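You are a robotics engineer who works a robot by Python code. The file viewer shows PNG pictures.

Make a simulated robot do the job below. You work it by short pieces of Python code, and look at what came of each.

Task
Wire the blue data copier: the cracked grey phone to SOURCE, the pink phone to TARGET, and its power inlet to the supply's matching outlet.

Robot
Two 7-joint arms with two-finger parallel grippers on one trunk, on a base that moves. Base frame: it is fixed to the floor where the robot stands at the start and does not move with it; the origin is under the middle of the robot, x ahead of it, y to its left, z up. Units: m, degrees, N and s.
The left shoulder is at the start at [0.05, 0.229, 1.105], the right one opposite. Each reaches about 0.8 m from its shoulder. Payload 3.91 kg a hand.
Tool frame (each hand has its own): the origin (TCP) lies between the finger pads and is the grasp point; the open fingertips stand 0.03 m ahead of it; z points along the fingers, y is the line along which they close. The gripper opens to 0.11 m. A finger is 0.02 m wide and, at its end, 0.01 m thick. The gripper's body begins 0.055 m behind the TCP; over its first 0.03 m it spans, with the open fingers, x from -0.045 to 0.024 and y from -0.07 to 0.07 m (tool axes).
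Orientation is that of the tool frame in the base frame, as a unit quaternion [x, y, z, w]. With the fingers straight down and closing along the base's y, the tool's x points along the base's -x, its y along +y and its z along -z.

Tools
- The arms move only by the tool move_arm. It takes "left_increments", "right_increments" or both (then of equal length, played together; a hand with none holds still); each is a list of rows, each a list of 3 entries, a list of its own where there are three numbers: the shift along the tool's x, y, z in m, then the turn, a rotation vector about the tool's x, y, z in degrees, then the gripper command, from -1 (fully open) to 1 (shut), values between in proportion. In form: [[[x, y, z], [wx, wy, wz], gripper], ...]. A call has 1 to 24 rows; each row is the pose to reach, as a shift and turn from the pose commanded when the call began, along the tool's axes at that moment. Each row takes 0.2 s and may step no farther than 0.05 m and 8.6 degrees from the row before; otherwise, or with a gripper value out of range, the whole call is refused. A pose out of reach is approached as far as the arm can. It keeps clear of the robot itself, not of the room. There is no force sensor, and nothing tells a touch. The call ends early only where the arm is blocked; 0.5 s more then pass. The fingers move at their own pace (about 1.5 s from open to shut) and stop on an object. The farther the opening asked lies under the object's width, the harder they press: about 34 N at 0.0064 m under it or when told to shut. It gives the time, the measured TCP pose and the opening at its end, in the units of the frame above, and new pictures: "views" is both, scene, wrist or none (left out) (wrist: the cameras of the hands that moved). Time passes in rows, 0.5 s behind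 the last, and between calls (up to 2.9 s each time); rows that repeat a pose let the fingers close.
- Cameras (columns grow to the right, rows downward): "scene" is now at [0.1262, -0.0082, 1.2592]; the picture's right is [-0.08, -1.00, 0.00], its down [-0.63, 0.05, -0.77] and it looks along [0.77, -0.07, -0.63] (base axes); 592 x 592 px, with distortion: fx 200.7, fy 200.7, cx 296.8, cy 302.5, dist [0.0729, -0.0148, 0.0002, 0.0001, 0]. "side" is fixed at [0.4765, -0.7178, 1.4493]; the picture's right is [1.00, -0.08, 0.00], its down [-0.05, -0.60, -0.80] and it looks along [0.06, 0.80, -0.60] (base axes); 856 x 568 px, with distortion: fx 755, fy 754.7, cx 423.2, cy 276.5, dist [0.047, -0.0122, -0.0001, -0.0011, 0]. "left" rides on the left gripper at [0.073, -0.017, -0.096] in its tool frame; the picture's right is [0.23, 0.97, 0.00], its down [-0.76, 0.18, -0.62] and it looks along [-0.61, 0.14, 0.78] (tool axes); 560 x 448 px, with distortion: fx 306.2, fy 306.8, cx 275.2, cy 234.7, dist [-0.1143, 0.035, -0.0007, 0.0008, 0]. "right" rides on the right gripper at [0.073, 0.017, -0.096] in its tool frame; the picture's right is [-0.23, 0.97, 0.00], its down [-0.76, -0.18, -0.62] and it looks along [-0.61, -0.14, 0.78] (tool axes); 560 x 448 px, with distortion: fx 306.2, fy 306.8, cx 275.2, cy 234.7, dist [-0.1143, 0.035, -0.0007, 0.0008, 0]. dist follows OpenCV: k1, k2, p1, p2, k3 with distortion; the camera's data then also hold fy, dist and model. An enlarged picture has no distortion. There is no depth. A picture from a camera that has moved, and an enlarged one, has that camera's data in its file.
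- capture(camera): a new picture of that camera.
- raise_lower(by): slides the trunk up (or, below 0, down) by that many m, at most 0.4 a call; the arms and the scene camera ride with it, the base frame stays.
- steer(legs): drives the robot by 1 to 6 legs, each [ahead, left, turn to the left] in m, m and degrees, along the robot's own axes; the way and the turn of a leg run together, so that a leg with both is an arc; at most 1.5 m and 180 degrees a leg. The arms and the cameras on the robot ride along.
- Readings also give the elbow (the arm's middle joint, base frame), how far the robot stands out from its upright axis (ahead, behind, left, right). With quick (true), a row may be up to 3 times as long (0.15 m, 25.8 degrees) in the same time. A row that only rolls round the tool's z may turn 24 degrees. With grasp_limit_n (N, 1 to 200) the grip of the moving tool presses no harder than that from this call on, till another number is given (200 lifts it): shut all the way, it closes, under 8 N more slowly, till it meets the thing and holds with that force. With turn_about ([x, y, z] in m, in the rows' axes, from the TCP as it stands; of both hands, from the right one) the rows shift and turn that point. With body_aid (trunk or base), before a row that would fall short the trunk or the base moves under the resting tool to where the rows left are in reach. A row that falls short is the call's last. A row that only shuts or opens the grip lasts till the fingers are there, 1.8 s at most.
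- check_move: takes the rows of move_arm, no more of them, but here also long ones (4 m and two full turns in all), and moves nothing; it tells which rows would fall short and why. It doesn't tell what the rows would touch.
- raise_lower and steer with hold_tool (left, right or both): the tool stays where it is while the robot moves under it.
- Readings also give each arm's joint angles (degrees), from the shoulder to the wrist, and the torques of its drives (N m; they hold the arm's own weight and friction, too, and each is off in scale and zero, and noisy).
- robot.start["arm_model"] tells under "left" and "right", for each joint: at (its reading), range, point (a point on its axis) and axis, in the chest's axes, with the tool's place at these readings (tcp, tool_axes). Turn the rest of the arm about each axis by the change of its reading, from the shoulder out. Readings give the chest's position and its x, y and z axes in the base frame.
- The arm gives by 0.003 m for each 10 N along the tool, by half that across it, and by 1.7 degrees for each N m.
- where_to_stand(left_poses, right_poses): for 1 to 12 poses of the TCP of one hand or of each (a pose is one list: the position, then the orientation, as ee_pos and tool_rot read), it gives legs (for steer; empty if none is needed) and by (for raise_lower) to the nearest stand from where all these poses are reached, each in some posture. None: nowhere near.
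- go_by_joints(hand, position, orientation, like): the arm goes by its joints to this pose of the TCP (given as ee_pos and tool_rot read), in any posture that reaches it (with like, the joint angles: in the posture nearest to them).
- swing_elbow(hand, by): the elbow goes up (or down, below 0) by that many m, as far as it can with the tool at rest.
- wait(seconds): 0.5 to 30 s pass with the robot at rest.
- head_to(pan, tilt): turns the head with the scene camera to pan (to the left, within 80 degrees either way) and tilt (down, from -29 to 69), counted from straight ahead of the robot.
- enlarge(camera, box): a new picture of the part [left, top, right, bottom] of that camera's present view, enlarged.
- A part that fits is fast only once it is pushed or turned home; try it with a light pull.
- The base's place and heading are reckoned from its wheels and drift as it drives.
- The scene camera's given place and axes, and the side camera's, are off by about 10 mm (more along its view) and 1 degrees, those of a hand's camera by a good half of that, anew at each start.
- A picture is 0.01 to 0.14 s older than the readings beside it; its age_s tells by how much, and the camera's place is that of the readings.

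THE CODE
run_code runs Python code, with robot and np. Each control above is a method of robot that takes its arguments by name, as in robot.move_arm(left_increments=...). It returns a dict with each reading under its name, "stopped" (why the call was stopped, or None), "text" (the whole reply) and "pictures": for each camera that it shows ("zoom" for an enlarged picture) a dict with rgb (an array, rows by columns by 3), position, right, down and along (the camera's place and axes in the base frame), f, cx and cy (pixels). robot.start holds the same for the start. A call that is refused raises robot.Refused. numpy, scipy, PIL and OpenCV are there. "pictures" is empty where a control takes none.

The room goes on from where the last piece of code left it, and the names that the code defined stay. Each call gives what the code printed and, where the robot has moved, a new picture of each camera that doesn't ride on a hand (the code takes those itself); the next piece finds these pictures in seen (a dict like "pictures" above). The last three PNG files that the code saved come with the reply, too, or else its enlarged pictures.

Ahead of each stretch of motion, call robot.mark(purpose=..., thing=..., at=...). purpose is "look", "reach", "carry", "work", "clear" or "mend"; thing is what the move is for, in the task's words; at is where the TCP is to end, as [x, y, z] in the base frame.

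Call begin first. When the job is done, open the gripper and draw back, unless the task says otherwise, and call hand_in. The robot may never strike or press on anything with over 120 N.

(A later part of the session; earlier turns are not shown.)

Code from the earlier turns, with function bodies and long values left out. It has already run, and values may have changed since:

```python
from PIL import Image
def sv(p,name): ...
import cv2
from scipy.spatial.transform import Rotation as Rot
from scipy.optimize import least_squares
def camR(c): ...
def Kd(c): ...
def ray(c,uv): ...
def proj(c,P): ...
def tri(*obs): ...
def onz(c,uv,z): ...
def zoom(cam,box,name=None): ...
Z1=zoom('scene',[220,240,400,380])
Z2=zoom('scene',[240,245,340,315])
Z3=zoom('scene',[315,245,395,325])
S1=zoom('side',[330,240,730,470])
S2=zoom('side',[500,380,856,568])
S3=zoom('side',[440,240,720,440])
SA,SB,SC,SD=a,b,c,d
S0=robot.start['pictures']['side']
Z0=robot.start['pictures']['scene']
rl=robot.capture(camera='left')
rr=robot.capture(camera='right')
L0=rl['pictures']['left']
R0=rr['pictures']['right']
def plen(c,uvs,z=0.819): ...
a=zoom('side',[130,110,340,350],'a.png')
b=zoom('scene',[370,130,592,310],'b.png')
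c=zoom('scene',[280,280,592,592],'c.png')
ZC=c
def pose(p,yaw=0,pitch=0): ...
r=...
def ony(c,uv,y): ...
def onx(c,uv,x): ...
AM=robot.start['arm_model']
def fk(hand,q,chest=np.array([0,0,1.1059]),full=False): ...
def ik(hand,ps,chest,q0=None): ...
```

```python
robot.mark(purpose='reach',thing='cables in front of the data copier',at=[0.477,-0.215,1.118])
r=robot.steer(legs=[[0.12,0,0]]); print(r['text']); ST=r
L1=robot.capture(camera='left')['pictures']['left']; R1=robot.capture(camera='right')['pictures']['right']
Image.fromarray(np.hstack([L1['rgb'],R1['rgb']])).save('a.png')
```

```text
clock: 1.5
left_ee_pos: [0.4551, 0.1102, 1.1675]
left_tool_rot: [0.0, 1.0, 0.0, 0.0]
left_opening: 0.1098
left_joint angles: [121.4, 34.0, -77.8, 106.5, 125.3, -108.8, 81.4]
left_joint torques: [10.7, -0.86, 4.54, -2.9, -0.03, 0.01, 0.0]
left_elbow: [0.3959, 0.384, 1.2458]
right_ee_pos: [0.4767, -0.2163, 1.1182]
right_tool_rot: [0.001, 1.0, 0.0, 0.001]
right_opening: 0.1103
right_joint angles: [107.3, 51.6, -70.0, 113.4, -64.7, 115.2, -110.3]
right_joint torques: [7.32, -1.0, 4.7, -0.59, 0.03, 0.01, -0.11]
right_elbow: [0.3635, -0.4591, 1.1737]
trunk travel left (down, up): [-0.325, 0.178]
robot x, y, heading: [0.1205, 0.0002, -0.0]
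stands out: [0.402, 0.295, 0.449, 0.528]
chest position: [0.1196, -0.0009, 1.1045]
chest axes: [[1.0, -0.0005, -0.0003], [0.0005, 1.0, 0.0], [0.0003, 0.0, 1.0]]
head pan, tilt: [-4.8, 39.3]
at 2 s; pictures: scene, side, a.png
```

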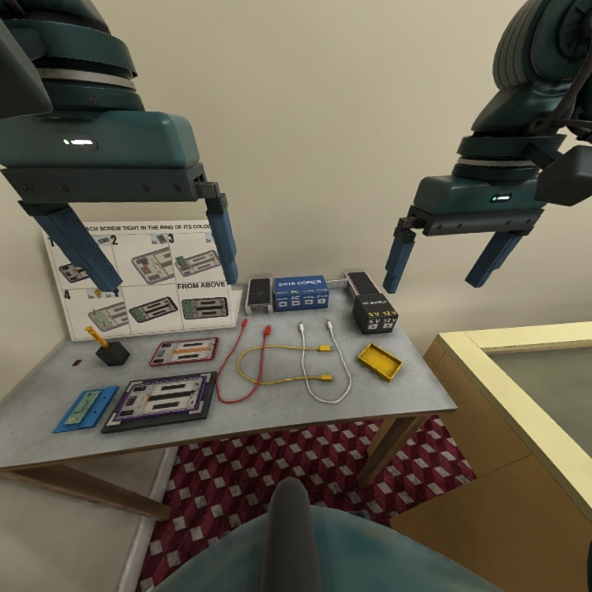

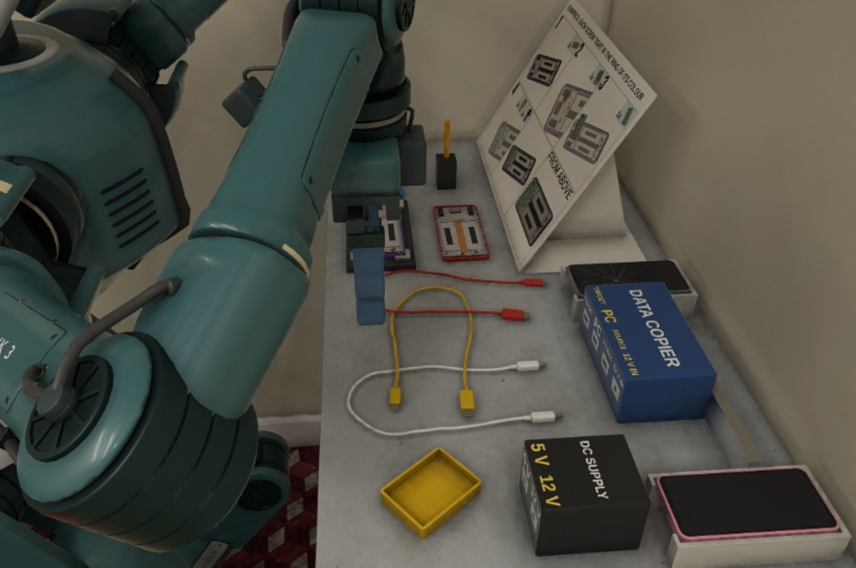

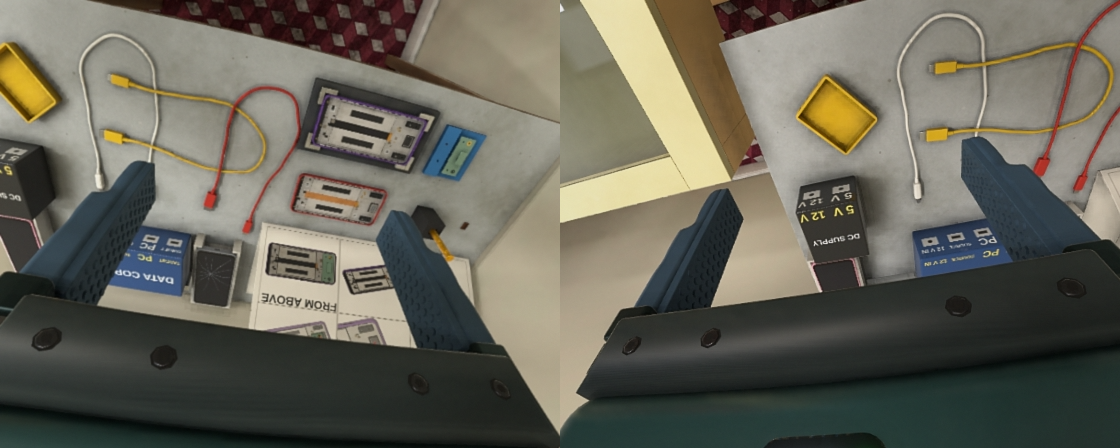

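```python
for a,b in ((L0,L1),(R0,R1),(Z0,ST['pictures']['scene'])):
    print(a['position'],b['position'],b['position']-a['position'],b['right'],b['along'])
print(robot.capture(camera='left')['pictures']['left']['position'])
Z4=zoom('scene',[240,265,340,345],'a.png')
RW1=zoom('right',[225,165,455,300],'b.png')
LW1=zoom('left',[110,180,270,315],'c.png')
print(Z4['rgb'].shape,RW1['rgb'].shape,LW1['rgb'].shape)
print({k:v for k,v in RW1.items() if k!='rgb'})
import os; print(os.listdir('.')[:50])
```

```text
[0.2622 0.096  1.2639] [0.3822 0.0943 1.2632] [ 0.12   -0.0017 -0.0007] [-0.2269  0.974  -0.001 ] [ 0.6078  0.1408 -0.7816]
[ 0.2835 -0.1986  1.2121] [ 0.4027 -0.1995  1.2122] [ 0.1192 -0.0009  0.0001] [0.2307 0.973  0.0015] [ 0.6051 -0.1423 -0.7834]
[ 0.1262 -0.0082  1.2592] [ 0.2459 -0.0093  1.2591] [ 0.1197 -0.0011 -0.0001] [-0.0849 -0.9964  0.    ] [ 0.7713 -0.0657 -0.6331]
[0.3822 0.0943 1.2632]
(592, 592, 3) (445, 560, 3) (445, 560, 3)
{'position': array([ 0.4027, -0.1995,  1.2122]), 'right': array([0.2307, 0.973 , 0.0015]), 'down': array([ 0.762 , -0.1817,  0.6216]), 'along': array([ 0.6051, -0.1423, -0.7834]), 'f': 720.0, 'cx': 119.1, 'cy': 227.9, 'age_s': 0.02}
['now.json', '.link', '.new', 'a.png', '.mark', 'c.png', '.shown', 'printed.txt', 'pics', 'b.png']
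at 2 s; pictures: a.png, b.png, c.png
```

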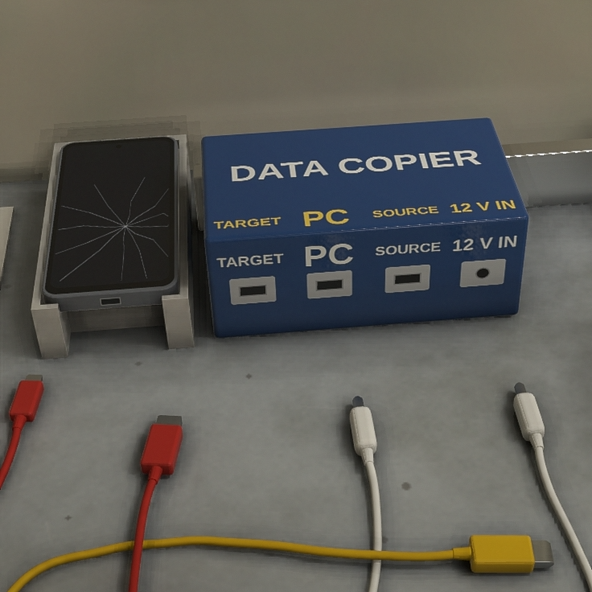

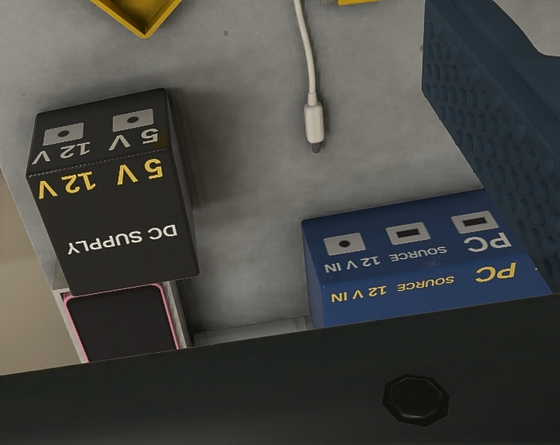

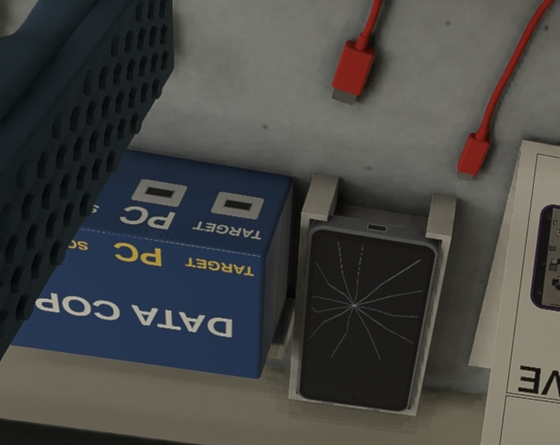

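```python
from PIL import ImageDraw
SIZE={'scene':(592,592),'side':(856,568),'left':(560,448),'right':(560,448)}
def full(cam): return robot.capture(camera=cam)['pictures'][cam]
def zoom_uv(cam,uv,k=6):
    W,H=SIZE[cam]; w,h=W/k,H/k
    l=min(max(uv[0]-w/2,0),W-w); t=min(max(uv[1]-h/2,0),H-h)
    return zoom(cam,[int(l),int(t),int(l)+int(np.ceil(w)),int(t)+int(np.ceil(h))])
def blob(p,uv,rad=25,frac=0.5):
    g=cv2.GaussianBlur(p['rgb'].astype(np.float32).mean(2),(0,0),0.8)
    u,v=int(round(uv[0])),int(round(uv[1]))
    x0,y0=max(u-rad,0),max(v-rad,0); roi=g[y0:v+rad+1,x0:u+rad+1]
    dark=np.median(g[v-1:v+2,u-1:u+2]); light=np.percentile(roi,90)
    m=(roi<dark+frac*(light-dark)).astype(np.uint8)
    n,lab=cv2.connectedComponents(m,connectivity=4); l=lab[v-y0,u-x0]
    ys,xs=np.nonzero(lab==l)
    return np.array([xs.mean()+x0,ys.mean()+y0]),len(xs)
def sheet(items,name,cols=3):
    ims=[]
    for it in items:
        p,marks=it if isinstance(it,tuple) else (it,{})
        im=Image.fromarray(p['rgb']).copy(); d=ImageDraw.Draw(im)
        for k,uv in marks.items():
            d.line([uv[0]-3,uv[1],uv[0]+3,uv[1]],fill=(0,255,0)); d.line([uv[0],uv[1]-3,uv[0],uv[1]+3],fill=(0,255,0)); d.text((uv[0]+6,uv[1]+6),str(k),fill=(0,255,255))
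        ims.append(im)
    w=max(i.width for i in ims); h=max(i.height for i in ims); rows=(len(ims)+cols-1)//cols
    S=Image.new('RGB',(w*min(cols,len(ims)),h*rows))
    for i,im in enumerate(ims): S.paste(im,((i%cols)*w,(i//cols)*h))
    S.save(name)
Z5=zoom('scene',[335,270,415,350]); Z6=zoom('scene',[295,315,385,405])
RW2=zoom('right',[235,170,329,245]); RW3=zoom('right',[345,200,439,275]); RW4=zoom('right',[330,40,470,152])
LW2=zoom('left',[140,205,234,280]); LW3=zoom('left',[70,50,200,154])
S4=zoom('side',[540,290,682,385]); S5=zoom('side',[480,450,622,545])
sheet([Z5,Z6],'a.png',2); sheet([RW2,RW3,RW4,LW2,LW3],'b.png',3); sheet([S4,S5],'c.png',2)
```

```text
at 2 s; pictures: a.png, b.png, c.png
```

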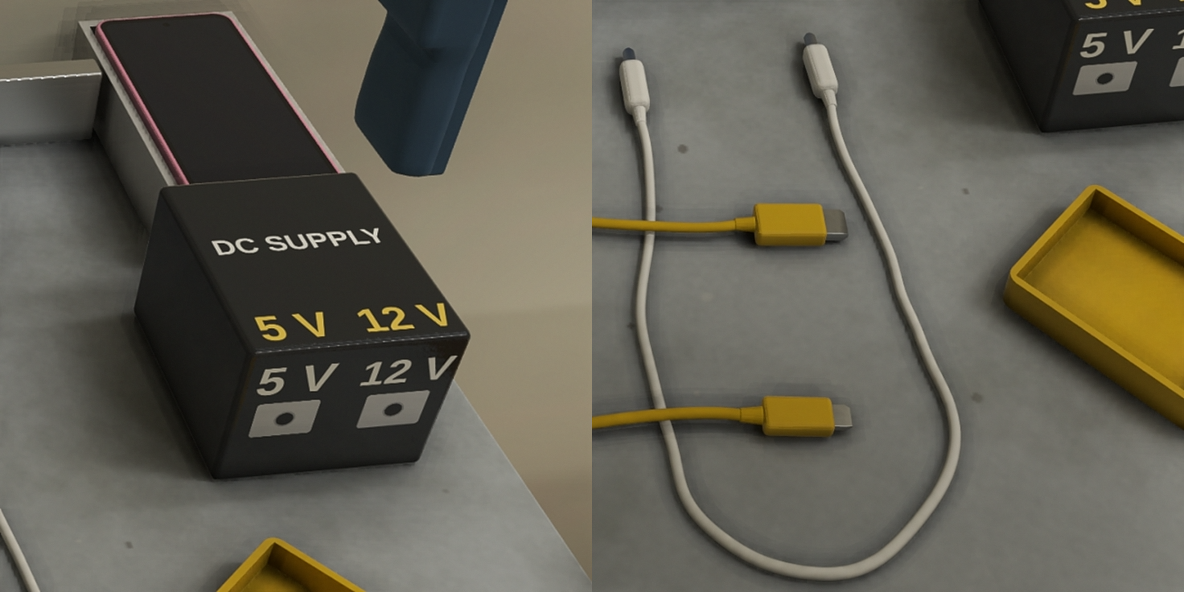

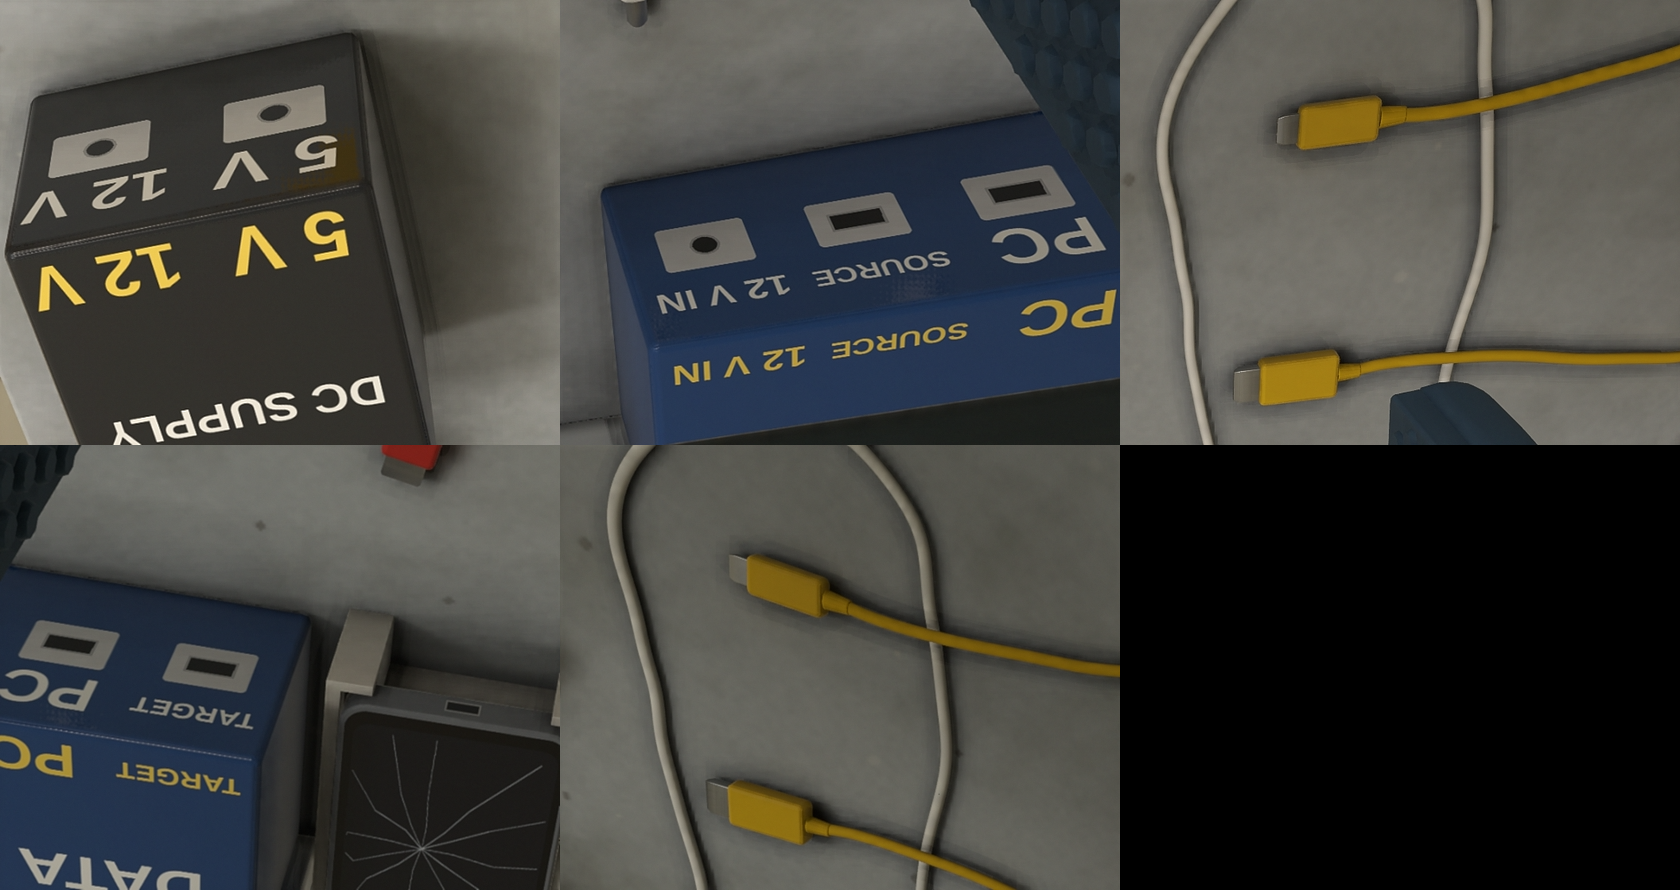

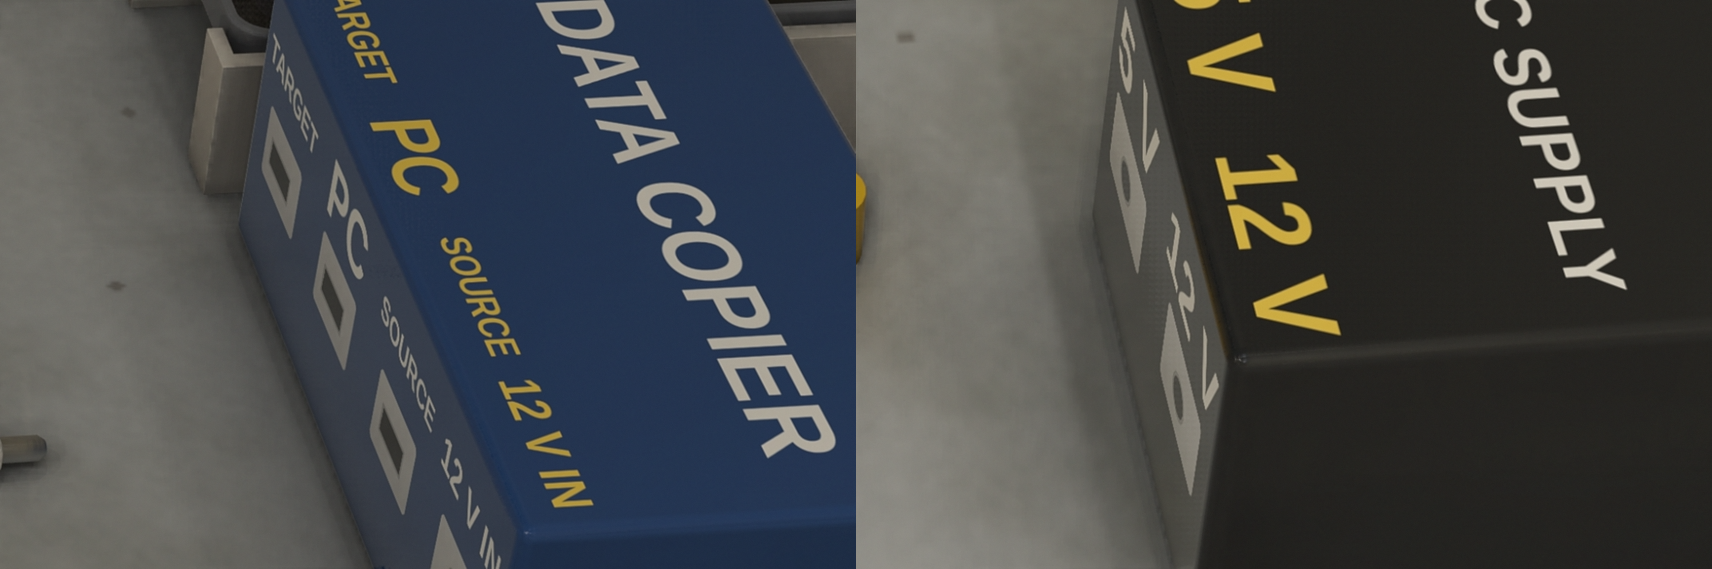

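```python
OBS=[]  # (pic, cam, station, name, uv, sigma)
def add(p,cam,st,d,rad=None,auto=True,sig=0.7):
    out={}
    for k,uv in d.items():
        if auto:
            u,n=blob(p,uv,rad=rad or (9 if k.startswith('s') and k[1].isdigit() else 34),frac=0.5)
            if np.linalg.norm(u-uv)>5: print('far',cam,k,u,uv,n); u=np.array(uv,float)
        else: u=np.array(uv,float)
        OBS.append((p,cam,st,k,u,sig)); out[k]=u
    return out
add(Z2,'scene','z0',dict(target=(243,314),pc=(310,309),source=(378,304),vin=(445,300)),rad=16)
add(Z2,'scene','z0',dict(grey=(119,322)),auto=False); add(Z2,'scene','z0',dict(s3=(374,470),s1=(240,388)))
add(Z3,'scene','z0',dict(sup5=(321,404),sup12=(415,397)),rad=14)
add(Z4,'scene','z1',dict(target=(253,291),pc=(330,285),source=(408,279),vin=(483,273)),rad=16)
add(Z4,'scene','z1',dict(grey=(110,301)),auto=False); add(Z4,'scene','z1',dict(s1=(249,376),s2=(166,364),s3=(406,486),s6=(68,518)))
add(Z5,'scene','z1',dict(sup5=(285,418),sup12=(393,410)),rad=16); add(Z5,'scene','z1',dict(s5=(129,545)))
add(Z6,'scene','z1',dict(s3=(91,149),s4=(385,397),s5=(373,191)))
add(RW2,'right','r1',dict(sup12=(100,148),sup5=(274,113)),rad=22)
add(RW3,'right','r1',dict(vin=(145,244),source=(297,220),pc=(457,192)))
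add(RW4,'right','r1',dict(s4=(9,181))); add(RW1,'right','r1',dict(s5=(226,33)),rad=6)
add(LW2,'left','l1',dict(pc=(70,200),target=(211,222),s1=(261,80),s2=(448,155))); add(LW2,'left','l1',dict(grey=(463,263)),auto=False)
add(LW3,'left','l1',dict(s4=(26,99)))
add(S4,'side','s',dict(target=(281,172),pc=(335,300),source=(393,441)),rad=28); add(S4,'side','s',dict(s1=(115,286),s2=(128,112)))
add(SD,'side','s',dict(vin=(810,262)),rad=20); add(SD,'side','s',dict(s3=(141,212)),rad=16)
add(SA,'side','s',dict(grey=(610,168)),auto=False); add(SA,'side','s',dict(s6=(76,261)))
add(S5,'side','s',dict(sup5=(271,183),sup12=(322,399)),auto=False,sig=1.2); add(S5,'side','s',dict(s5=(50,37)),rad=12)
add(S1,'side','s',dict(s4=(283,474)),rad=7)
CAMS=['scene','side','left','right']
CAL={c:np.zeros(6) for c in CAMS}; STN={}; PTS={}
def adj(p,cam,st=None,cal=None,stn=None):
    cal=CAL[cam] if cal is None else cal
    d=cal+((STN.get(st,np.zeros(6))) if stn is None else stn)
    R=camR(p); R2=Rot.from_rotvec(d[3:]).as_matrix().T@R
    q=dict(p); q['position']=np.array(p['position'])+R.T@d[:3]; q['right'],q['down'],q['along']=R2
    return q
def fproj(p,R,o,P):
    q=R@(P-o); x,y=q[0]/q[2],q[1]/q[2]
    if 'dist' in p:
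        k1,k2,p1,p2,k3=p['dist']; r2=x*x+y*y; s=1+k1*r2+k2*r2*r2
        x,y=x*s+2*p1*x*y+p2*(r2+2*x*x),y*s+p1*(r2+2*y*y)+2*p2*x*y
    return np.array([p['f']*x+p['cx'],p.get('fy',p['f'])*y+p['cy']])
EXTRA=[]
def solve(verbose=True):
    global TZ,COV,IDX
    names=sorted({o[3] for o in OBS}); sts=sorted({o[2] for o in OBS}-{'s'})
    for n in names:
        if n not in PTS:
            ob=[(adj(o[0],o[1],o[2]),o[4]) for o in OBS if o[3]==n]
            PTS[n]=tri(*ob)[0] if len({o[2] for o in OBS if o[3]==n})>1 else onz(*ob[0],0.83)
    x0=np.concatenate([CAL[c] for c in CAMS]+[STN.get(s,np.zeros(6)) for s in sts]+[PTS[n] for n in names]+[[globals().get('TZ',0.817)]])
    Rs=[camR(o[0]) for o in OBS]
    def unpack(x):
        cal={c:x[6*i:6*i+6] for i,c in enumerate(CAMS)}; k=24
        stn={s:x[k+6*i:k+6*i+6] for i,s in enumerate(sts)}; k+=6*len(sts); stn['s']=np.zeros(6)
        pts={n:x[k+3*i:k+3*i+3] for i,n in enumerate(names)}
        return cal,stn,pts,x[-1]
    def f(x):
        cal,stn,pts,tz=unpack(x); res=[]; cache={}
        for (p,cam,st,n,uv,sg),R in zip(OBS,Rs):
            if (cam,st) not in cache:
                d=cal[cam]+stn[st]; cache[cam,st]=(d,Rot.from_rotvec(d[3:]).as_matrix().T)
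            d,dR=cache[cam,st]
            res+=list((fproj(p,dR@R,p['position']+R.T@d[:3],pts[n])-uv)/sg)
        for c in CAMS:
            s=(0.007,0.011) if c in('scene','side') else (0.0035,0.006)
            res+=list(cal[c][:3]/s[0])+list(cal[c][3:]/s[1])
        for s_ in sts:
            s=(0.002,0.003) if s_=='z0' else (0.0005,0.0012)
            res+=list(stn[s_][:3]/s[0])+list(stn[s_][3:]/s[1])
        for n in names:
            if n[0]=='s' and n[1].isdigit(): res.append((pts[n][2]-tz)/0.0002)
            else: res+=list((pts[n]-PTS[n])/0.1)
        for a in ('pc','source','vin','sup5','sup12'):
            if a in pts: res.append((pts[a][2]-pts['target'][2])/0.0002)
        for e in EXTRA: res+=list(e(pts,tz,cal,stn))
        return np.array(res)
    s=least_squares(f,x0,x_scale=0.001,loss='soft_l1',f_scale=2.0)
    cal,stn,pts,TZ=unpack(s.x); CAL.update(cal); STN.update(stn); PTS.update(pts)
    COV=np.linalg.inv(s.jac.T@s.jac); sd=np.sqrt(np.diag(COV)); sc,ss,sp,stz=unpack(sd)
    if verbose:
        print('cost',s.cost,'n',len(OBS),'TZ',TZ,stz)
        for c in CAMS: print(c,cal[c][:3]*1000,np.degrees(cal[c][3:]),'+-',np.round(sc[c][:3]*1000,1))
        for n in names: print(n,pts[n],np.round(sp[n]*1000,1))
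        for i,o in enumerate(OBS):
            e=s.fun[2*i:2*i+2]
            if np.abs(e).max()>2.5: print('res',o[1],o[2],o[3],e*o[5])
solve()
```

```text
cost 461.5908460152268 n 50 TZ 0.8187178726744889 0.004702721252683482
scene [-6.1867 -4.5137  5.4455] [-0.3029  0.0876  1.0183] +- [3.6 3.7 2.7]
side [ 1.1762 -4.4277 -0.9513] [0.518  0.1372 0.0528] +- [4.  3.9 5.6]
left [ 1.7931 -8.1397  1.7183] [ 0.459  -0.1615  0.3501] +- [3.1 4.2 2.5]
right [-2.4526  4.3721 -1.6645] [-0.835   0.2748 -0.3311] +- [2.8 3.3 2.5]
grey [0.7412 0.0733 0.8523] [4.8 3.6 4.5]
pc [ 0.7415 -0.0425  0.8524] [4.6 3.1 4.5]
s1 [0.7115 0.0036 0.8186] [4.5 3.2 4.7]
s2 [0.7277 0.0618 0.8187] [4.7 3.5 4.7]
s3 [ 0.6272 -0.068   0.8188] [3.9 2.9 4.7]
s4 [ 0.501  -0.1564  0.8187] [3.3 2.8 4.7]
s5 [ 0.5918 -0.181   0.8188] [3.7 2.8 4.7]
s6 [0.6253 0.0921 0.8187] [4.2 3.6 4.7]
source [ 0.7419 -0.0844  0.8523] [4.6 3.  4.5]
sup12 [ 0.6174 -0.2844  0.8523] [3.7 3.1 4.5]
sup5 [ 0.6173 -0.2425  0.8523] [3.7 2.9 4.5]
target [ 0.7412 -0.0016  0.8523] [4.7 3.2 4.5]
vin [ 0.7421 -0.1253  0.8523] [4.5 3.  4.5]
res scene z1 s2 [-27.1863   1.8636]
res side s s4 [-129.8656    0.6715]
at 2 s; pictures: none, as the robot has not moved
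```

```python
OBS=[o for o in OBS if not((o[2]=='z1' and o[3]=='s2') or (o[2]=='s' and o[3]=='s4'))]
solve()
def A(p,cam,st=None): return adj(p,cam,st)
aS2,aS3,aSC,aSA,aSB,aSD,aS1=[A(p,'side') for p in (S2,S3,SC,SA,SB,SD,S1)]
aZ4,aZ5,aZ6=[A(p,'scene','z1') for p in (Z4,Z5,Z6)]
aR1,aR2,aR4=[A(p,'right','r1') for p in (RW1,RW2,RW4)]; aL1,aL2,aL3=[A(p,'left','l1') for p in (LW1,LW2,LW3)]
zp=PTS['target'][2]
print('pink port',onz(aSC,(280,239),zp))
for k,o in {'sup top FL':((aZ5,(251,353)),(aS2,(61,259)),(aR2,(366,183))),'sup top FR':((aZ5,(470,337)),(aS2,(106,428)),(aR2,(6,256))),'sup top BR':((aZ5,(353,172)),(aS2,(364,409)),(aR1,(70,296))),'sup top BL':((aZ5,(162,185)),(aS2,(302,243)),(aR1,(199,275))),
 'cop top FR':((aZ4,(529,217)),(aS3,(566,396))),'gr post R':((aSA,(626,238)),(aL2,(374,250))),'gr post R2':((aSA,(638,265)),(aL2,(326,237)))}.items(): print(k,*tri(*o))
for k,uv in {'cr FL':(177,31),'cr FLin':(203,96),'cr FRin':(322,385),'cr FR':(353,462)}.items(): print(k,onz(aSC,uv,0.856))
print('cr FL bottom',onz(aSC,(192,231),TZ), 'sup BR bottom',onz(aSC,(120,474),TZ))
for uv in [(439,447),(481,481),(421,529),(381,490)]: print('tray',onz(A(S0,'side'),uv,0.838))
print('yelA body',[onz(aSB,uv,TZ+0.008) for uv in [(571,272),(651,272),(577,375),(658,375)]],onz(aSB,(620,429),TZ+0.004))
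print('yelC body',[onz(aSB,uv,TZ+0.007) for uv in [(156,255),(218,255),(150,349),(214,349)]],onz(aSB,(180,386),TZ+0.0035))
print('w1',[onz(aSD,uv,TZ+0.005) for uv in [(184,132),(224,128),(359,122),(404,119),(290,94),(293,157)]])
print('w2',[onz(aSD,uv,TZ+0.005) for uv in [(265,438),(307,434),(454,426),(502,422),(378,396),(383,463)]])
```

```text
cost 12.866096088441271 n 48 TZ 0.8174757627804722 0.0046713722167807115
scene [-7.7398 -4.5484  5.3959] [-0.299   0.1871  1.0375] +- [3.6 3.8 2.7]
side [ 0.8042 -0.5234  0.7042] [ 0.7019  0.229  -0.0633] +- [4.1 3.8 5.6]
left [ 1.5436 -8.2638  1.0166] [ 0.3831 -0.034   0.4045] +- [3.1 4.2 2.5]
right [-2.0087  5.5069 -1.8488] [-0.7257  0.2202 -0.35  ] +- [2.7 3.6 2.5]
grey [0.7425 0.0741 0.8513] [4.8 3.5 4.4]
pc [ 0.7427 -0.0421  0.8514] [4.6 3.1 4.4]
s1 [0.7128 0.0043 0.8174] [4.5 3.2 4.7]
s2 [0.7292 0.063  0.8174] [4.7 3.5 4.7]
s3 [ 0.6285 -0.0676  0.8175] [4.  2.9 4.7]
s4 [ 0.5014 -0.1562  0.8175] [3.3 2.7 4.7]
s5 [ 0.593  -0.1809  0.8175] [3.7 2.8 4.7]
s6 [0.6267 0.093  0.8175] [4.2 3.6 4.7]
source [ 0.743  -0.0842  0.8514] [4.6 3.  4.4]
sup12 [ 0.6183 -0.2847  0.8513] [3.8 3.  4.4]
sup5 [ 0.6183 -0.2427  0.8513] [3.8 2.9 4.4]
target [ 0.7425 -0.0011  0.8514] [4.7 3.2 4.4]
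vin [ 0.7431 -0.1252  0.8514] [4.6 2.9 4.4]
pink port [ 0.7441 -0.2862  0.8514]
sup top FL [ 0.6195 -0.2229  0.8861] [0.0001667027684806771, 8.148548864031277e-05, 0.0001619590880892004]
sup top FR [ 0.6202 -0.3046  0.8858] [0.0009771156524823307, 0.0005492699155327049, 0.0006088548752727023]
sup top BR [ 0.717  -0.3043  0.8865] [0.0011885780279990781, 0.0004604785225367583, 0.0015629181869164562]
sup top BL [ 0.7179 -0.2225  0.8862] [0.0005793845861222196, 0.0006187267614301936, 0.0010087503025815446]
cop top FR [ 0.7452 -0.1477  0.8861] [0.0006690161605829187, 0.000669016160582972]
gr post R [0.7401 0.0473 0.8531] [0.0010332160240575686, 0.0010332160240576313]
gr post R2 [0.738  0.0335 0.8553] [0.00037550987976501106, 0.0003755098797649465]
cr FL [ 0.7391 -0.2483  0.856 ]
cr FLin [ 0.739  -0.2615  0.856 ]
cr FRin [ 0.7394 -0.316   0.856 ]
cr FR [ 0.7394 -0.3294  0.856 ]
cr FL bottom [ 0.7451 -0.259   0.8175] sup BR bottom [ 0.7187 -0.3034  0.8175]
tray [ 0.54   -0.1825  0.838 ]
tray [ 0.5776 -0.2297  0.838 ]
tray [ 0.5133 -0.2804  0.838 ]
tray [ 0.4774 -0.2327  0.838 ]
yelA body [array([ 0.574 , -0.0886,  0.8255]), array([ 0.5895, -0.0898,  0.8255]), array([ 0.5718, -0.116 ,  0.8255]), array([ 0.5871, -0.1172,  0.8255])] [ 0.5787 -0.1266  0.8215]
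yelC body [array([ 0.4938, -0.0765,  0.8245]), array([ 0.5059, -0.0775,  0.8245]), array([ 0.4915, -0.1018,  0.8245]), array([ 0.5037, -0.1028,  0.8245])] [ 0.4968 -0.1086  0.821 ]
w1 [array([ 0.64  , -0.0505,  0.8225]), array([ 0.6483, -0.05  ,  0.8225]), array([ 0.676 , -0.0503,  0.8225]), array([ 0.6853, -0.0502,  0.8225]), array([ 0.6636, -0.041 ,  0.8225]), array([ 0.6606, -0.0595,  0.8225])]
w2 [array([ 0.6405, -0.1346,  0.8225]), array([ 0.6485, -0.1343,  0.8225]), array([ 0.6765, -0.1344,  0.8225]), array([ 0.6858, -0.1341,  0.8225]), array([ 0.6639, -0.1257,  0.8225]), array([ 0.6612, -0.1426,  0.8225])]
at 2 s; pictures: none, as the robot has not moved
```

```python
STATE={}
def upd(r):
    for k,v in r.items():
        if k not in('pictures','text'): STATE[k]=v
upd(ST)
def tool(hand,r=None):
    r=r or STATE
    return np.array(r[hand+'_ee_pos']),Rot.from_quat(r[hand+'_tool_rot']).as_matrix()
def fkr(hand,r=None):
    r=r or STATE
    P,R=fk(hand,r[hand+'_joint angles'],np.zeros(3)); C=np.array(r['chest axes']).T
    return C@P+np.array(r['chest position']),C@R
for h,ps,rs in (('left',(L0,L1),(robot.start,ST)),('right',(R0,R1),(robot.start,ST))):
    for p,r in zip(ps,rs):
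        P,R=tool(h,r); P2,R2=fkr(h,r)
        print(h,R.T@(p['position']-P),R2.T@(p['position']-P2),'\n',camR(p)@R2)
# nominal mounts
def mount(h):
    s=1 if h=='right' else -1
    t=np.array([0.073,s*0.017,-0.096])
    al=np.array([-0.6064,-s*0.1412,0.7825]); ri=np.array([-s*0.2268,0.9739,0]); al/=np.linalg.norm(al); ri=ri-al*(ri@al); ri/=np.linalg.norm(ri)
    return t,np.array([ri,np.cross(al,ri),al])
def intool(p,h,cal=True):
    t,R=mount(h); q=dict(p); q['position']=t; q['right'],q['down'],q['along']=R
    return adj(q,h,None) if cal else q
def finger_lines(op):
    Ls=[]
    for s in (1,-1):
        y0=s*op/2; y1=s*(op/2+0.01)
        c=[(0.01,y0,0.03),(-0.01,y0,0.03),(-0.01,y1,0.03),(0.01,y1,0.03)]
        Ls+=[(c[i],c[(i+1)%4]) for i in range(4)]+[(a,(a[0],a[1],-0.03)) for a in c[:2]]+[(c[3],(0.01,y1,0.01))]
    return Ls
def overlay(p,lines,col=(0,255,0),scale=1):
    im=p['rgb'].copy()
    for a,b in lines:
        P=np.linspace(a,b,12); uv=proj(p,P)
        if np.abs(uv).max()<1e4: cv2.polylines(im,[np.round(uv*16).astype(np.int32)],False,col,1,cv2.LINE_AA,4)
    q=dict(p); q['rgb']=im; return q
FT={}
its=[]
for h,uvs in (('left',[(140,180),(398,228)]),('right',[(160,205),(415,155)])):
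    for i,uv in enumerate(uvs):
        p=zoom_uv(h,uv,5); FT[h,i]=p
        its.append(overlay(intool(p,h),finger_lines(STATE[h+'_opening'])))
sheet(its,'a.png',2)
```

```text
left [ 0.0714 -0.0159 -0.098 ] [ 0.0721 -0.0152 -0.0968] 
 [[ 0.2267  0.974   0.0006]
 [-0.7617  0.1777 -0.6231]
 [-0.607   0.1408  0.7821]]
left [ 0.0729 -0.0159 -0.0957] [ 0.0718 -0.0161 -0.0976] 
 [[ 0.2284  0.9736  0.    ]
 [-0.7603  0.1784 -0.6246]
 [-0.6081  0.1426  0.781 ]]
right [ 0.0732  0.0167 -0.0938] [ 0.0732  0.0174 -0.0921] 
 [[-0.2256  0.9742 -0.0007]
 [-0.7624 -0.1769 -0.6225]
 [-0.6065 -0.1399  0.7827]]
right [ 0.0738  0.0167 -0.0941] [ 0.0734  0.0171 -0.0937] 
 [[-0.2272  0.9739  0.0001]
 [-0.7628 -0.1779 -0.6217]
 [-0.6054 -0.1413  0.7833]]
at 2 s; pictures: a.png
```

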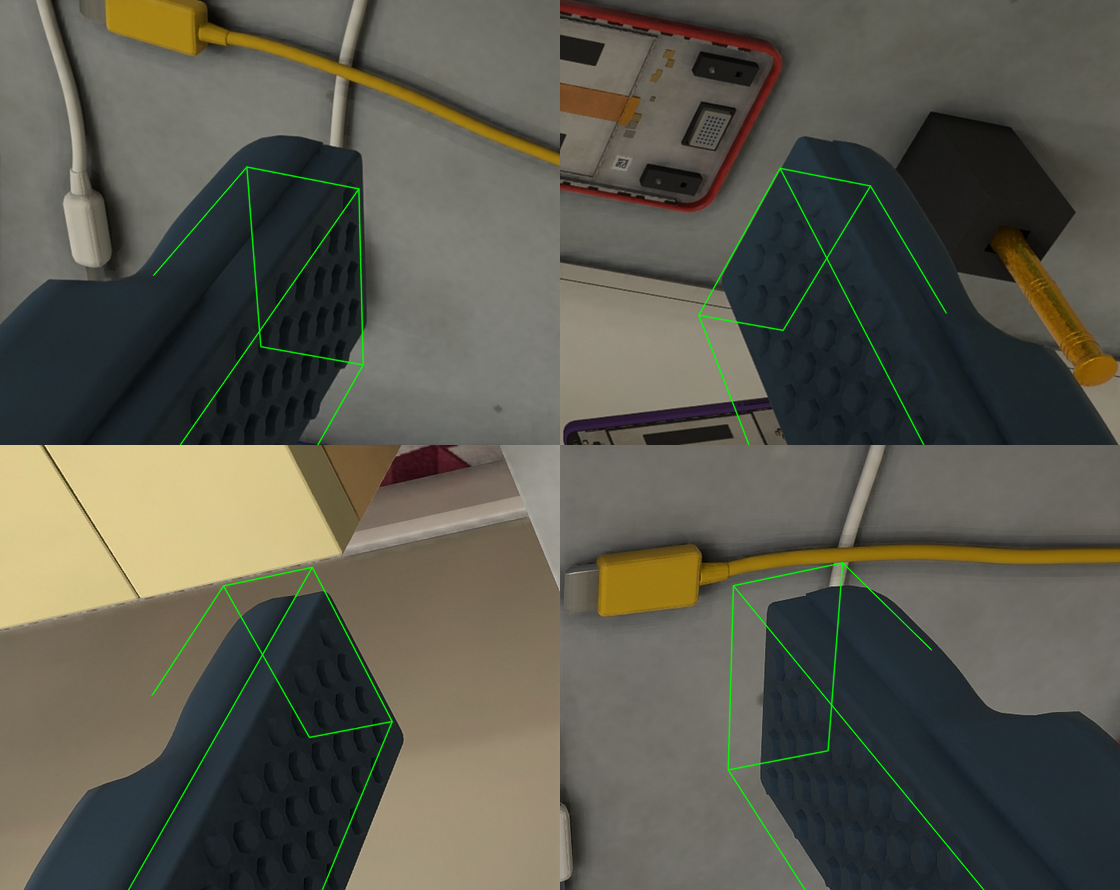

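```python
FOBS=[('left',FT['left',0],(1,-1),(362,152),0.1098),('left',FT['left',0],(-1,-1),(367,324),0.1098),('left',FT['left',1],(1,1),(240,135),0.1098),('left',FT['left',1],(-1,1),(163,282),0.1098),
('right',FT['right',0],(1,-1),(326,145),0.1103),('right',FT['right',0],(-1,-1),(404,294),0.1103),('right',FT['right',1],(1,1),(208,158),0.1103),('right',FT['right',1],(-1,1),(201,335),0.1103)]
MNT={h:mount(h) for h in('left','right')}
def fing_res(pts,tz,cal,stn):
    res=[]
    for h,p,(sx,sy),uv,op in FOBS:
        t,R=MNT[h]; d=cal[h]
        res+=list((fproj(p,Rot.from_rotvec(d[3:]).as_matrix().T@R,t+R.T@d[:3],np.array([sx*0.01,sy*op/2,0.03]))-uv)/4.0)
    return res
EXTRA[:]=[fing_res]
solve(); print(np.array(fing_res(PTS,TZ,CAL,STN))*4)

CMD={}
for h in('left','right'):
    P,R=tool(h); P2,R2=fkr(h); c=(L1 if h=='left' else R1); t,Rm=MNT[h]; R3=camR(c).T@Rm; P3=c['position']-R3@t
    print(h,P,P2,P3)
    CMD[h]=[(P+P2+P3)/3,Rot.from_matrix([R,R2,R3]).mean(),-1.0]
def ori(yaw=0,pitch=0,roll=0):
    return Rot.from_euler('z',yaw,degrees=True)*Rot.from_euler('x',roll,degrees=True)*Rot.from_euler('y',-pitch,degrees=True)*Rot.from_quat([0,1,0,0])
def gval(op): return float(np.clip(1-2*op/0.11,-1,1))
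from scipy.interpolate import PchipInterpolator
def plan(hand,wps,n=None,v=0.035,w=7.0,ease=True):
    """wps: list of (pos, Rot, grip); smooth path from the commanded pose"""
    P0,R0_,g0=CMD[hand]
    Ps=[P0]+[np.array(a[0],float) for a in wps]; Rs=[R0_]+[a[1] for a in wps]; gs=[g0]+[a[2] for a in wps]
    rv=[(R0_.inv()*r).as_rotvec() for r in Rs]
    seg=[max(np.linalg.norm(Ps[i+1]-Ps[i])/v,np.degrees((Rs[i].inv()*Rs[i+1]).magnitude())/w,1e-3) for i in range(len(wps))]
    s=np.r_[0,np.cumsum(seg)]
    if n is None: n=int(min(24,max(1,np.ceil(s[-1]*(1.15 if ease else 1)+(1 if ease and s[-1]>1 else 0)))))
    t=np.arange(1,n+1)/n
    if ease and n>2:
        a=min(0.5,2.0/n); vm=1/(1-a)
        t=np.where(t<a,vm*t*t/(2*a),np.where(t>1-a,1-vm*(1-t)**2/(2*a),vm*(t-a/2)))
    X=np.c_[np.array(Ps),np.array(rv),gs]
    Y=PchipInterpolator(s,X)(np.clip(t*s[-1],0,s[-1])) if len(wps)>1 else X[0]+np.outer(t,X[1]-X[0])
    return [[list(map(float,R0_.inv().apply(y[:3]-P0))),list(map(float,np.degrees(y[3:6]))),float(np.clip(y[6],-1,1))] for y in Y]
LOG=[]
def run(left=None,right=None,**kw):
    a={}
    n=max(len(left or []),len(right or []))
    for h,rows in(('left',left),('right',right)):
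        if rows: a[h+'_increments']=rows+[rows[-1]]*(n-len(rows))
    r=robot.move_arm(**a,**kw); upd(r); LOG.append(r)
    for h,rows in(('left',left),('right',right)):
        if rows:
            P0,R0_,g=CMD[h]; e=rows[-1]
            CMD[h]=[P0+R0_.apply(e[0]),R0_*Rot.from_rotvec(np.radians(e[1])),e[2]]
            P,R=tool(h)
            print(h,'cmd',CMD[h][0],'err mm',np.round((P-CMD[h][0])*1000,1),'deg',np.round(np.degrees((Rot.from_matrix(R)*CMD[h][1].inv()).as_rotvec()),2),'open',r[h+'_opening'],'\n  q',r[h+'_joint angles'],'tau',r[h+'_joint torques'],'elbow',r[h+'_elbow'])
    if r['stopped']: print('STOPPED',r['stopped'],r['text'])
    return r
def chk(left=None,right=None):
    a={}
    if left: a['left_increments']=left
    if right: a['right_increments']=right
    print(robot.check_move(**a)['text'])
aSB=A(SB,'side'); aR4=A(RW4,'right','r1'); aZ6=A(Z6,'scene','z1'); aL3=A(LW3,'left','l1')
print([onz(aSB,uv,TZ+0.008) for uv in [(571,272),(651,272),(577,375),(658,375)]],onz(aSB,(620,429),TZ+0.004))
print([onz(aR4,uv,TZ+0.006) for uv in [(141,358),(216,350),(220,397),(142,406),(114,387)]])
```

```text
cost 20.554677277194017 n 48 TZ 0.8154160116780309 0.002706232134467751
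scene [-4.9093 -4.2502  7.0709] [-0.3051  0.1461  1.1783] +- [2.3 2.4 1. ]
side [-0.392   1.6273 -1.0523] [0.6743 0.4042 0.0169] +- [2.6 2.7 4.1]
left [ 0.5707 -4.0746  3.3999] [ 0.7547 -0.2077  0.637 ] +- [0.6 0.6 0.5]
right [-4.2855  2.408   0.5362] [-1.0751  0.2027 -0.2247] +- [0.6 0.8 0.5]
grey [0.7446 0.0718 0.8493] [3.1 1.3 2.5]
pc [ 0.7444 -0.0446  0.8493] [2.9 1.1 2.5]
s1 [0.7146 0.0019 0.8153] [2.8 1.1 2.7]
s2 [0.7312 0.0607 0.8154] [3.  1.3 2.7]
s3 [ 0.6299 -0.07    0.8155] [2.3 1.  2.7]
s4 [ 0.5025 -0.1585  0.8154] [1.5 1.  2.7]
s5 [ 0.594  -0.1833  0.8155] [2.  1.1 2.7]
s6 [0.6286 0.0909 0.8154] [2.5 1.4 2.7]
source [ 0.7446 -0.0867  0.8494] [2.9 1.1 2.5]
sup12 [ 0.619  -0.2871  0.8493] [2.  1.6 2.5]
sup5 [ 0.6191 -0.2451  0.8493] [2.  1.4 2.5]
target [ 0.7443 -0.0035  0.8493] [2.9 1.1 2.5]
vin [ 0.7446 -0.1278  0.8494] [2.8 1.1 2.5]
[ 0.6942 -2.8323  0.4192  7.9429  2.0067 -3.9172 -4.0566  2.1044 -0.7317 -3.9626  1.9079  1.3974 -0.1463 -3.2356 -1.4698  5.3793]
left [0.4551 0.1102 1.1675] [0.4539 0.1102 1.1656] [0.4554 0.1112 1.1673]
right [ 0.4767 -0.2163  1.1182] [ 0.4761 -0.2167  1.1185] [ 0.4755 -0.2166  1.1161]
[array([ 0.5752, -0.0907,  0.8234]), array([ 0.5907, -0.092 ,  0.8234]), array([ 0.5729, -0.1181,  0.8234]), array([ 0.5882, -0.1194,  0.8234])] [ 0.5799 -0.1288  0.8194]
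[array([ 0.5709, -0.1188,  0.8214]), array([ 0.5741, -0.0921,  0.8214]), array([ 0.5925, -0.0905,  0.8214]), array([ 0.5894, -0.119 ,  0.8214]), array([ 0.5796, -0.1289,  0.8214])]
at 2 s; pictures: none, as the robot has not moved
```

```python
def grasp_tcp(xy,yaw,pitch,clear=0.0008,hax=0.0045):
    """TCP such that the finger's middle line crosses the plug's axis height at xy"""
    R=ori(yaw,pitch); z=TZ+clear+0.03*np.cos(np.radians(pitch))+0.01*np.sin(np.radians(pitch))
    a=R.apply([0,0,1]); s=(z-(TZ+hax))/(-a[2])
    return np.array([xy[0]-a[0]*s,xy[1]-a[1]*s,z]),R
G,RG=grasp_tcp((0.5818,-0.1035),-94.8,10)
pre=G+[0,0.004,0.05]
rows=plan('left',[(pre,RG,gval(0.036))]); print(len(rows),G)
chk(left=rows)
robot.mark(purpose='reach',thing="yellow cable's USB-A plug",at=list(map(float,G)))
r=run(left=rows,views='wrist')
L2=r['pictures']['left']; sv(L2,'a.png')
```

```text
17 [ 0.5822 -0.0987  0.8475]
every row is in reach
left cmd [ 0.5822 -0.0947  0.8975] err mm [-0.2  0.7  0.5] deg [ 0.18 -0.01  0.08] open 0.0365 
  q [88.9, 2.1, -92.1, 75.6, 93.0, -78.5, -21.6] tau [14.66, -0.66, 5.86, 0.07, 0.0, 0.12, 0.0] elbow [0.4803, 0.2201, 1.0958]
at 6 s; pictures: scene, side, a.png
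```

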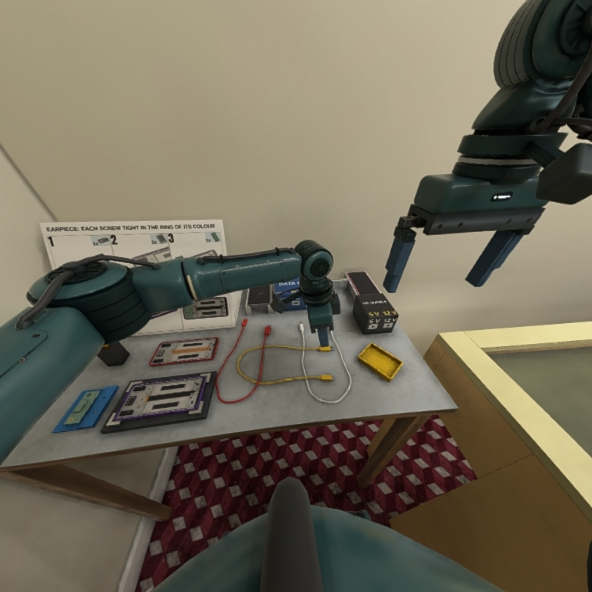

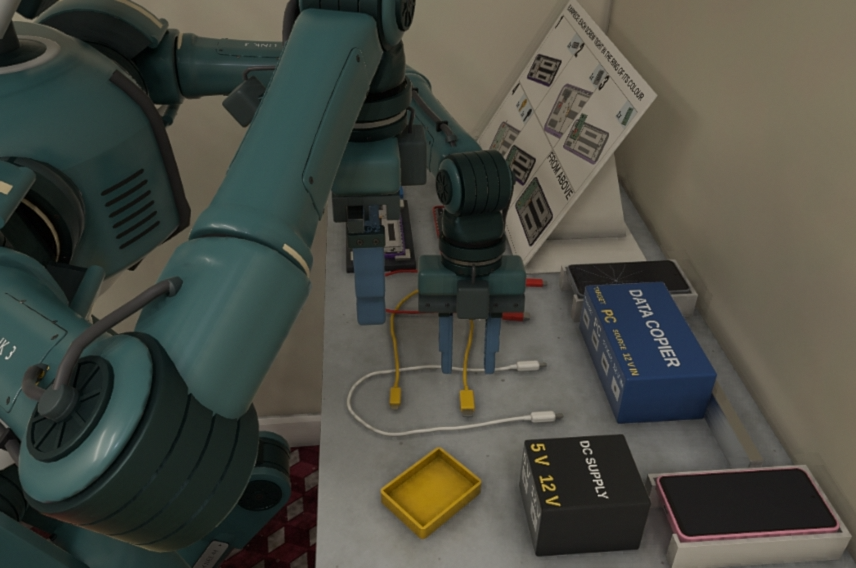

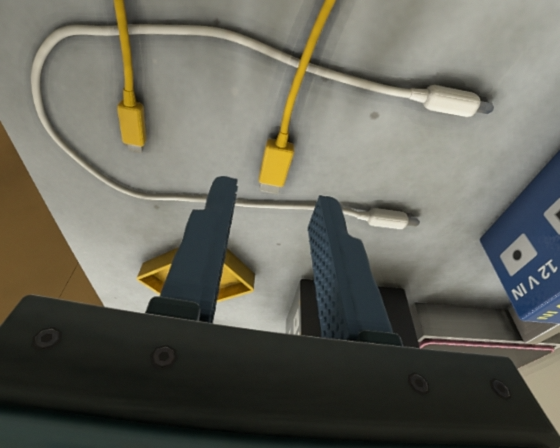

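```python
POSE={}; DIFF={'left':[],'right':[]}
def station(h,st):
    """fuse the readings of the resting hand into one tool pose"""
    c=full(h); t,Rm=MNT[h]
    P,R=tool(h); P2,R2=fkr(h); R3=camR(c).T@Rm; P3=c['position']-R3@t
    Pc,Rc=CMD[h][0],CMD[h][1].as_matrix()
    DIFF[h].append([P-Pc,P2-Pc,P3-Pc])
    Pm=(P+P2+P3)/3; Rme=Rot.from_matrix([R,R2,R3]).mean().as_matrix()
    print(st,'read-cmd',np.round((P-Pc)*1000,1),'fk-cmd',np.round((P2-Pc)*1000,1),'cam-cmd',np.round((P3-Pc)*1000,1),'rot',np.round(np.degrees(Rot.from_matrix(Rme@Rc.T).as_rotvec()),2))
    POSE[st]=(h,Pm,Rme,Pc.copy(),Rc); return fixp(c,st)
def fixp(p,st):
    h,P,R=POSE[st][:3]; t,Rm=MNT[h]; q=dict(p); q['position']=P+R@t; q['right'],q['down'],q['along']=Rm@R.T; return q
def tpose(st):
    """tool pose of a station after the adjustment"""
    h,P,R=POSE[st][:3]; t,Rm=MNT[h]
    c=adj(dict(position=P+R@t,right=(Rm@R.T)[0],down=(Rm@R.T)[1],along=(Rm@R.T)[2]),h,st); m=intool({},h)
    Rt=camR(c).T@camR(m); return c['position']-Rt@m['position'],Rt
def hz(st,P,k=6):
    h=POSE[st][0]; c=adj(fixp(full(h),st),h,st); return fixp(zoom_uv(h,proj(c,P),k),st)
def find(p,uv,rad,search):
    g=cv2.GaussianBlur(p['rgb'].astype(np.float32).mean(2),(0,0),max(1.5,rad/6)); u,v=int(uv[0]),int(uv[1])
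    bg=cv2.GaussianBlur(g,(0,0),rad); d=(g-bg)[max(v-search,0):v+search,max(u-search,0):u+search]
    j,i=np.unravel_index(np.argmin(d),d.shape)
    return blob(p,(i+max(u-search,0),j+max(v-search,0)),rad=rad)
def observe(st,names,name='a.png',search=40):
    h=POSE[st][0]; its=[]; out={}
    for n in names:
        p=hz(st,PTS[n]); c=adj(p,h,st); uv=proj(c,PTS[n]); dist=np.linalg.norm(PTS[n]-c['position']); sc=p['f']/dist
        size=0.0035 if (n[0]=='s' and n[1].isdigit()) else (0.0055 if n in('vin','sup5','sup12','grey','pink') or n.startswith('sup') else 0.010)
        u,cnt=find(p,uv,int(size*sc),search); out[n]=(p,u); print(n,'pred-found px',np.round(uv-u,1),'mm',np.round((uv-u)/sc*1000,2),cnt)
        its.append((p,{n:u,'.':uv}))
    sheet(its,name,3); return out
def keep(st,out,names=None,sig=1.5):
    for n,(p,u) in out.items():
        if names is None or n in names: OBS.append((p,POSE[st][0],st,n,u,sig))
c=station('left','l2')
out=observe('l2',['s3','s4','s5','vin'])
pA=hz('l2',[0.581,-0.108,TZ+0.005],4); pC=hz('l2',[0.499,-0.094,TZ+0.005],5); pW=hz('l2',[0.664,-0.052,TZ+0.005],3.5)
sheet([pA,pC,pW],'b.png',3)
SF2=zoom('side',[400,330,542,425],'c.png')
```

```text
l2 read-cmd [-0.2  0.7  0.5] fk-cmd [ 0.3  0.1 -0. ] cam-cmd [0.2 0.3 1.7] rot [ 0.16 -0.05  0.05]
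s3 pred-found px [ -3.5 -33.4] mm [-0.38 -3.67] 1681
s4 pred-found px [  0.6 -21.9] mm [ 0.09 -2.97] 581
s5 pred-found px [ -1.8 -22.4] mm [-0.23 -2.97] 223
vin pred-found px [ -4.7 -33.5] mm [-0.75 -5.31] 2184
at 6 s; pictures: a.png, b.png, c.png
```

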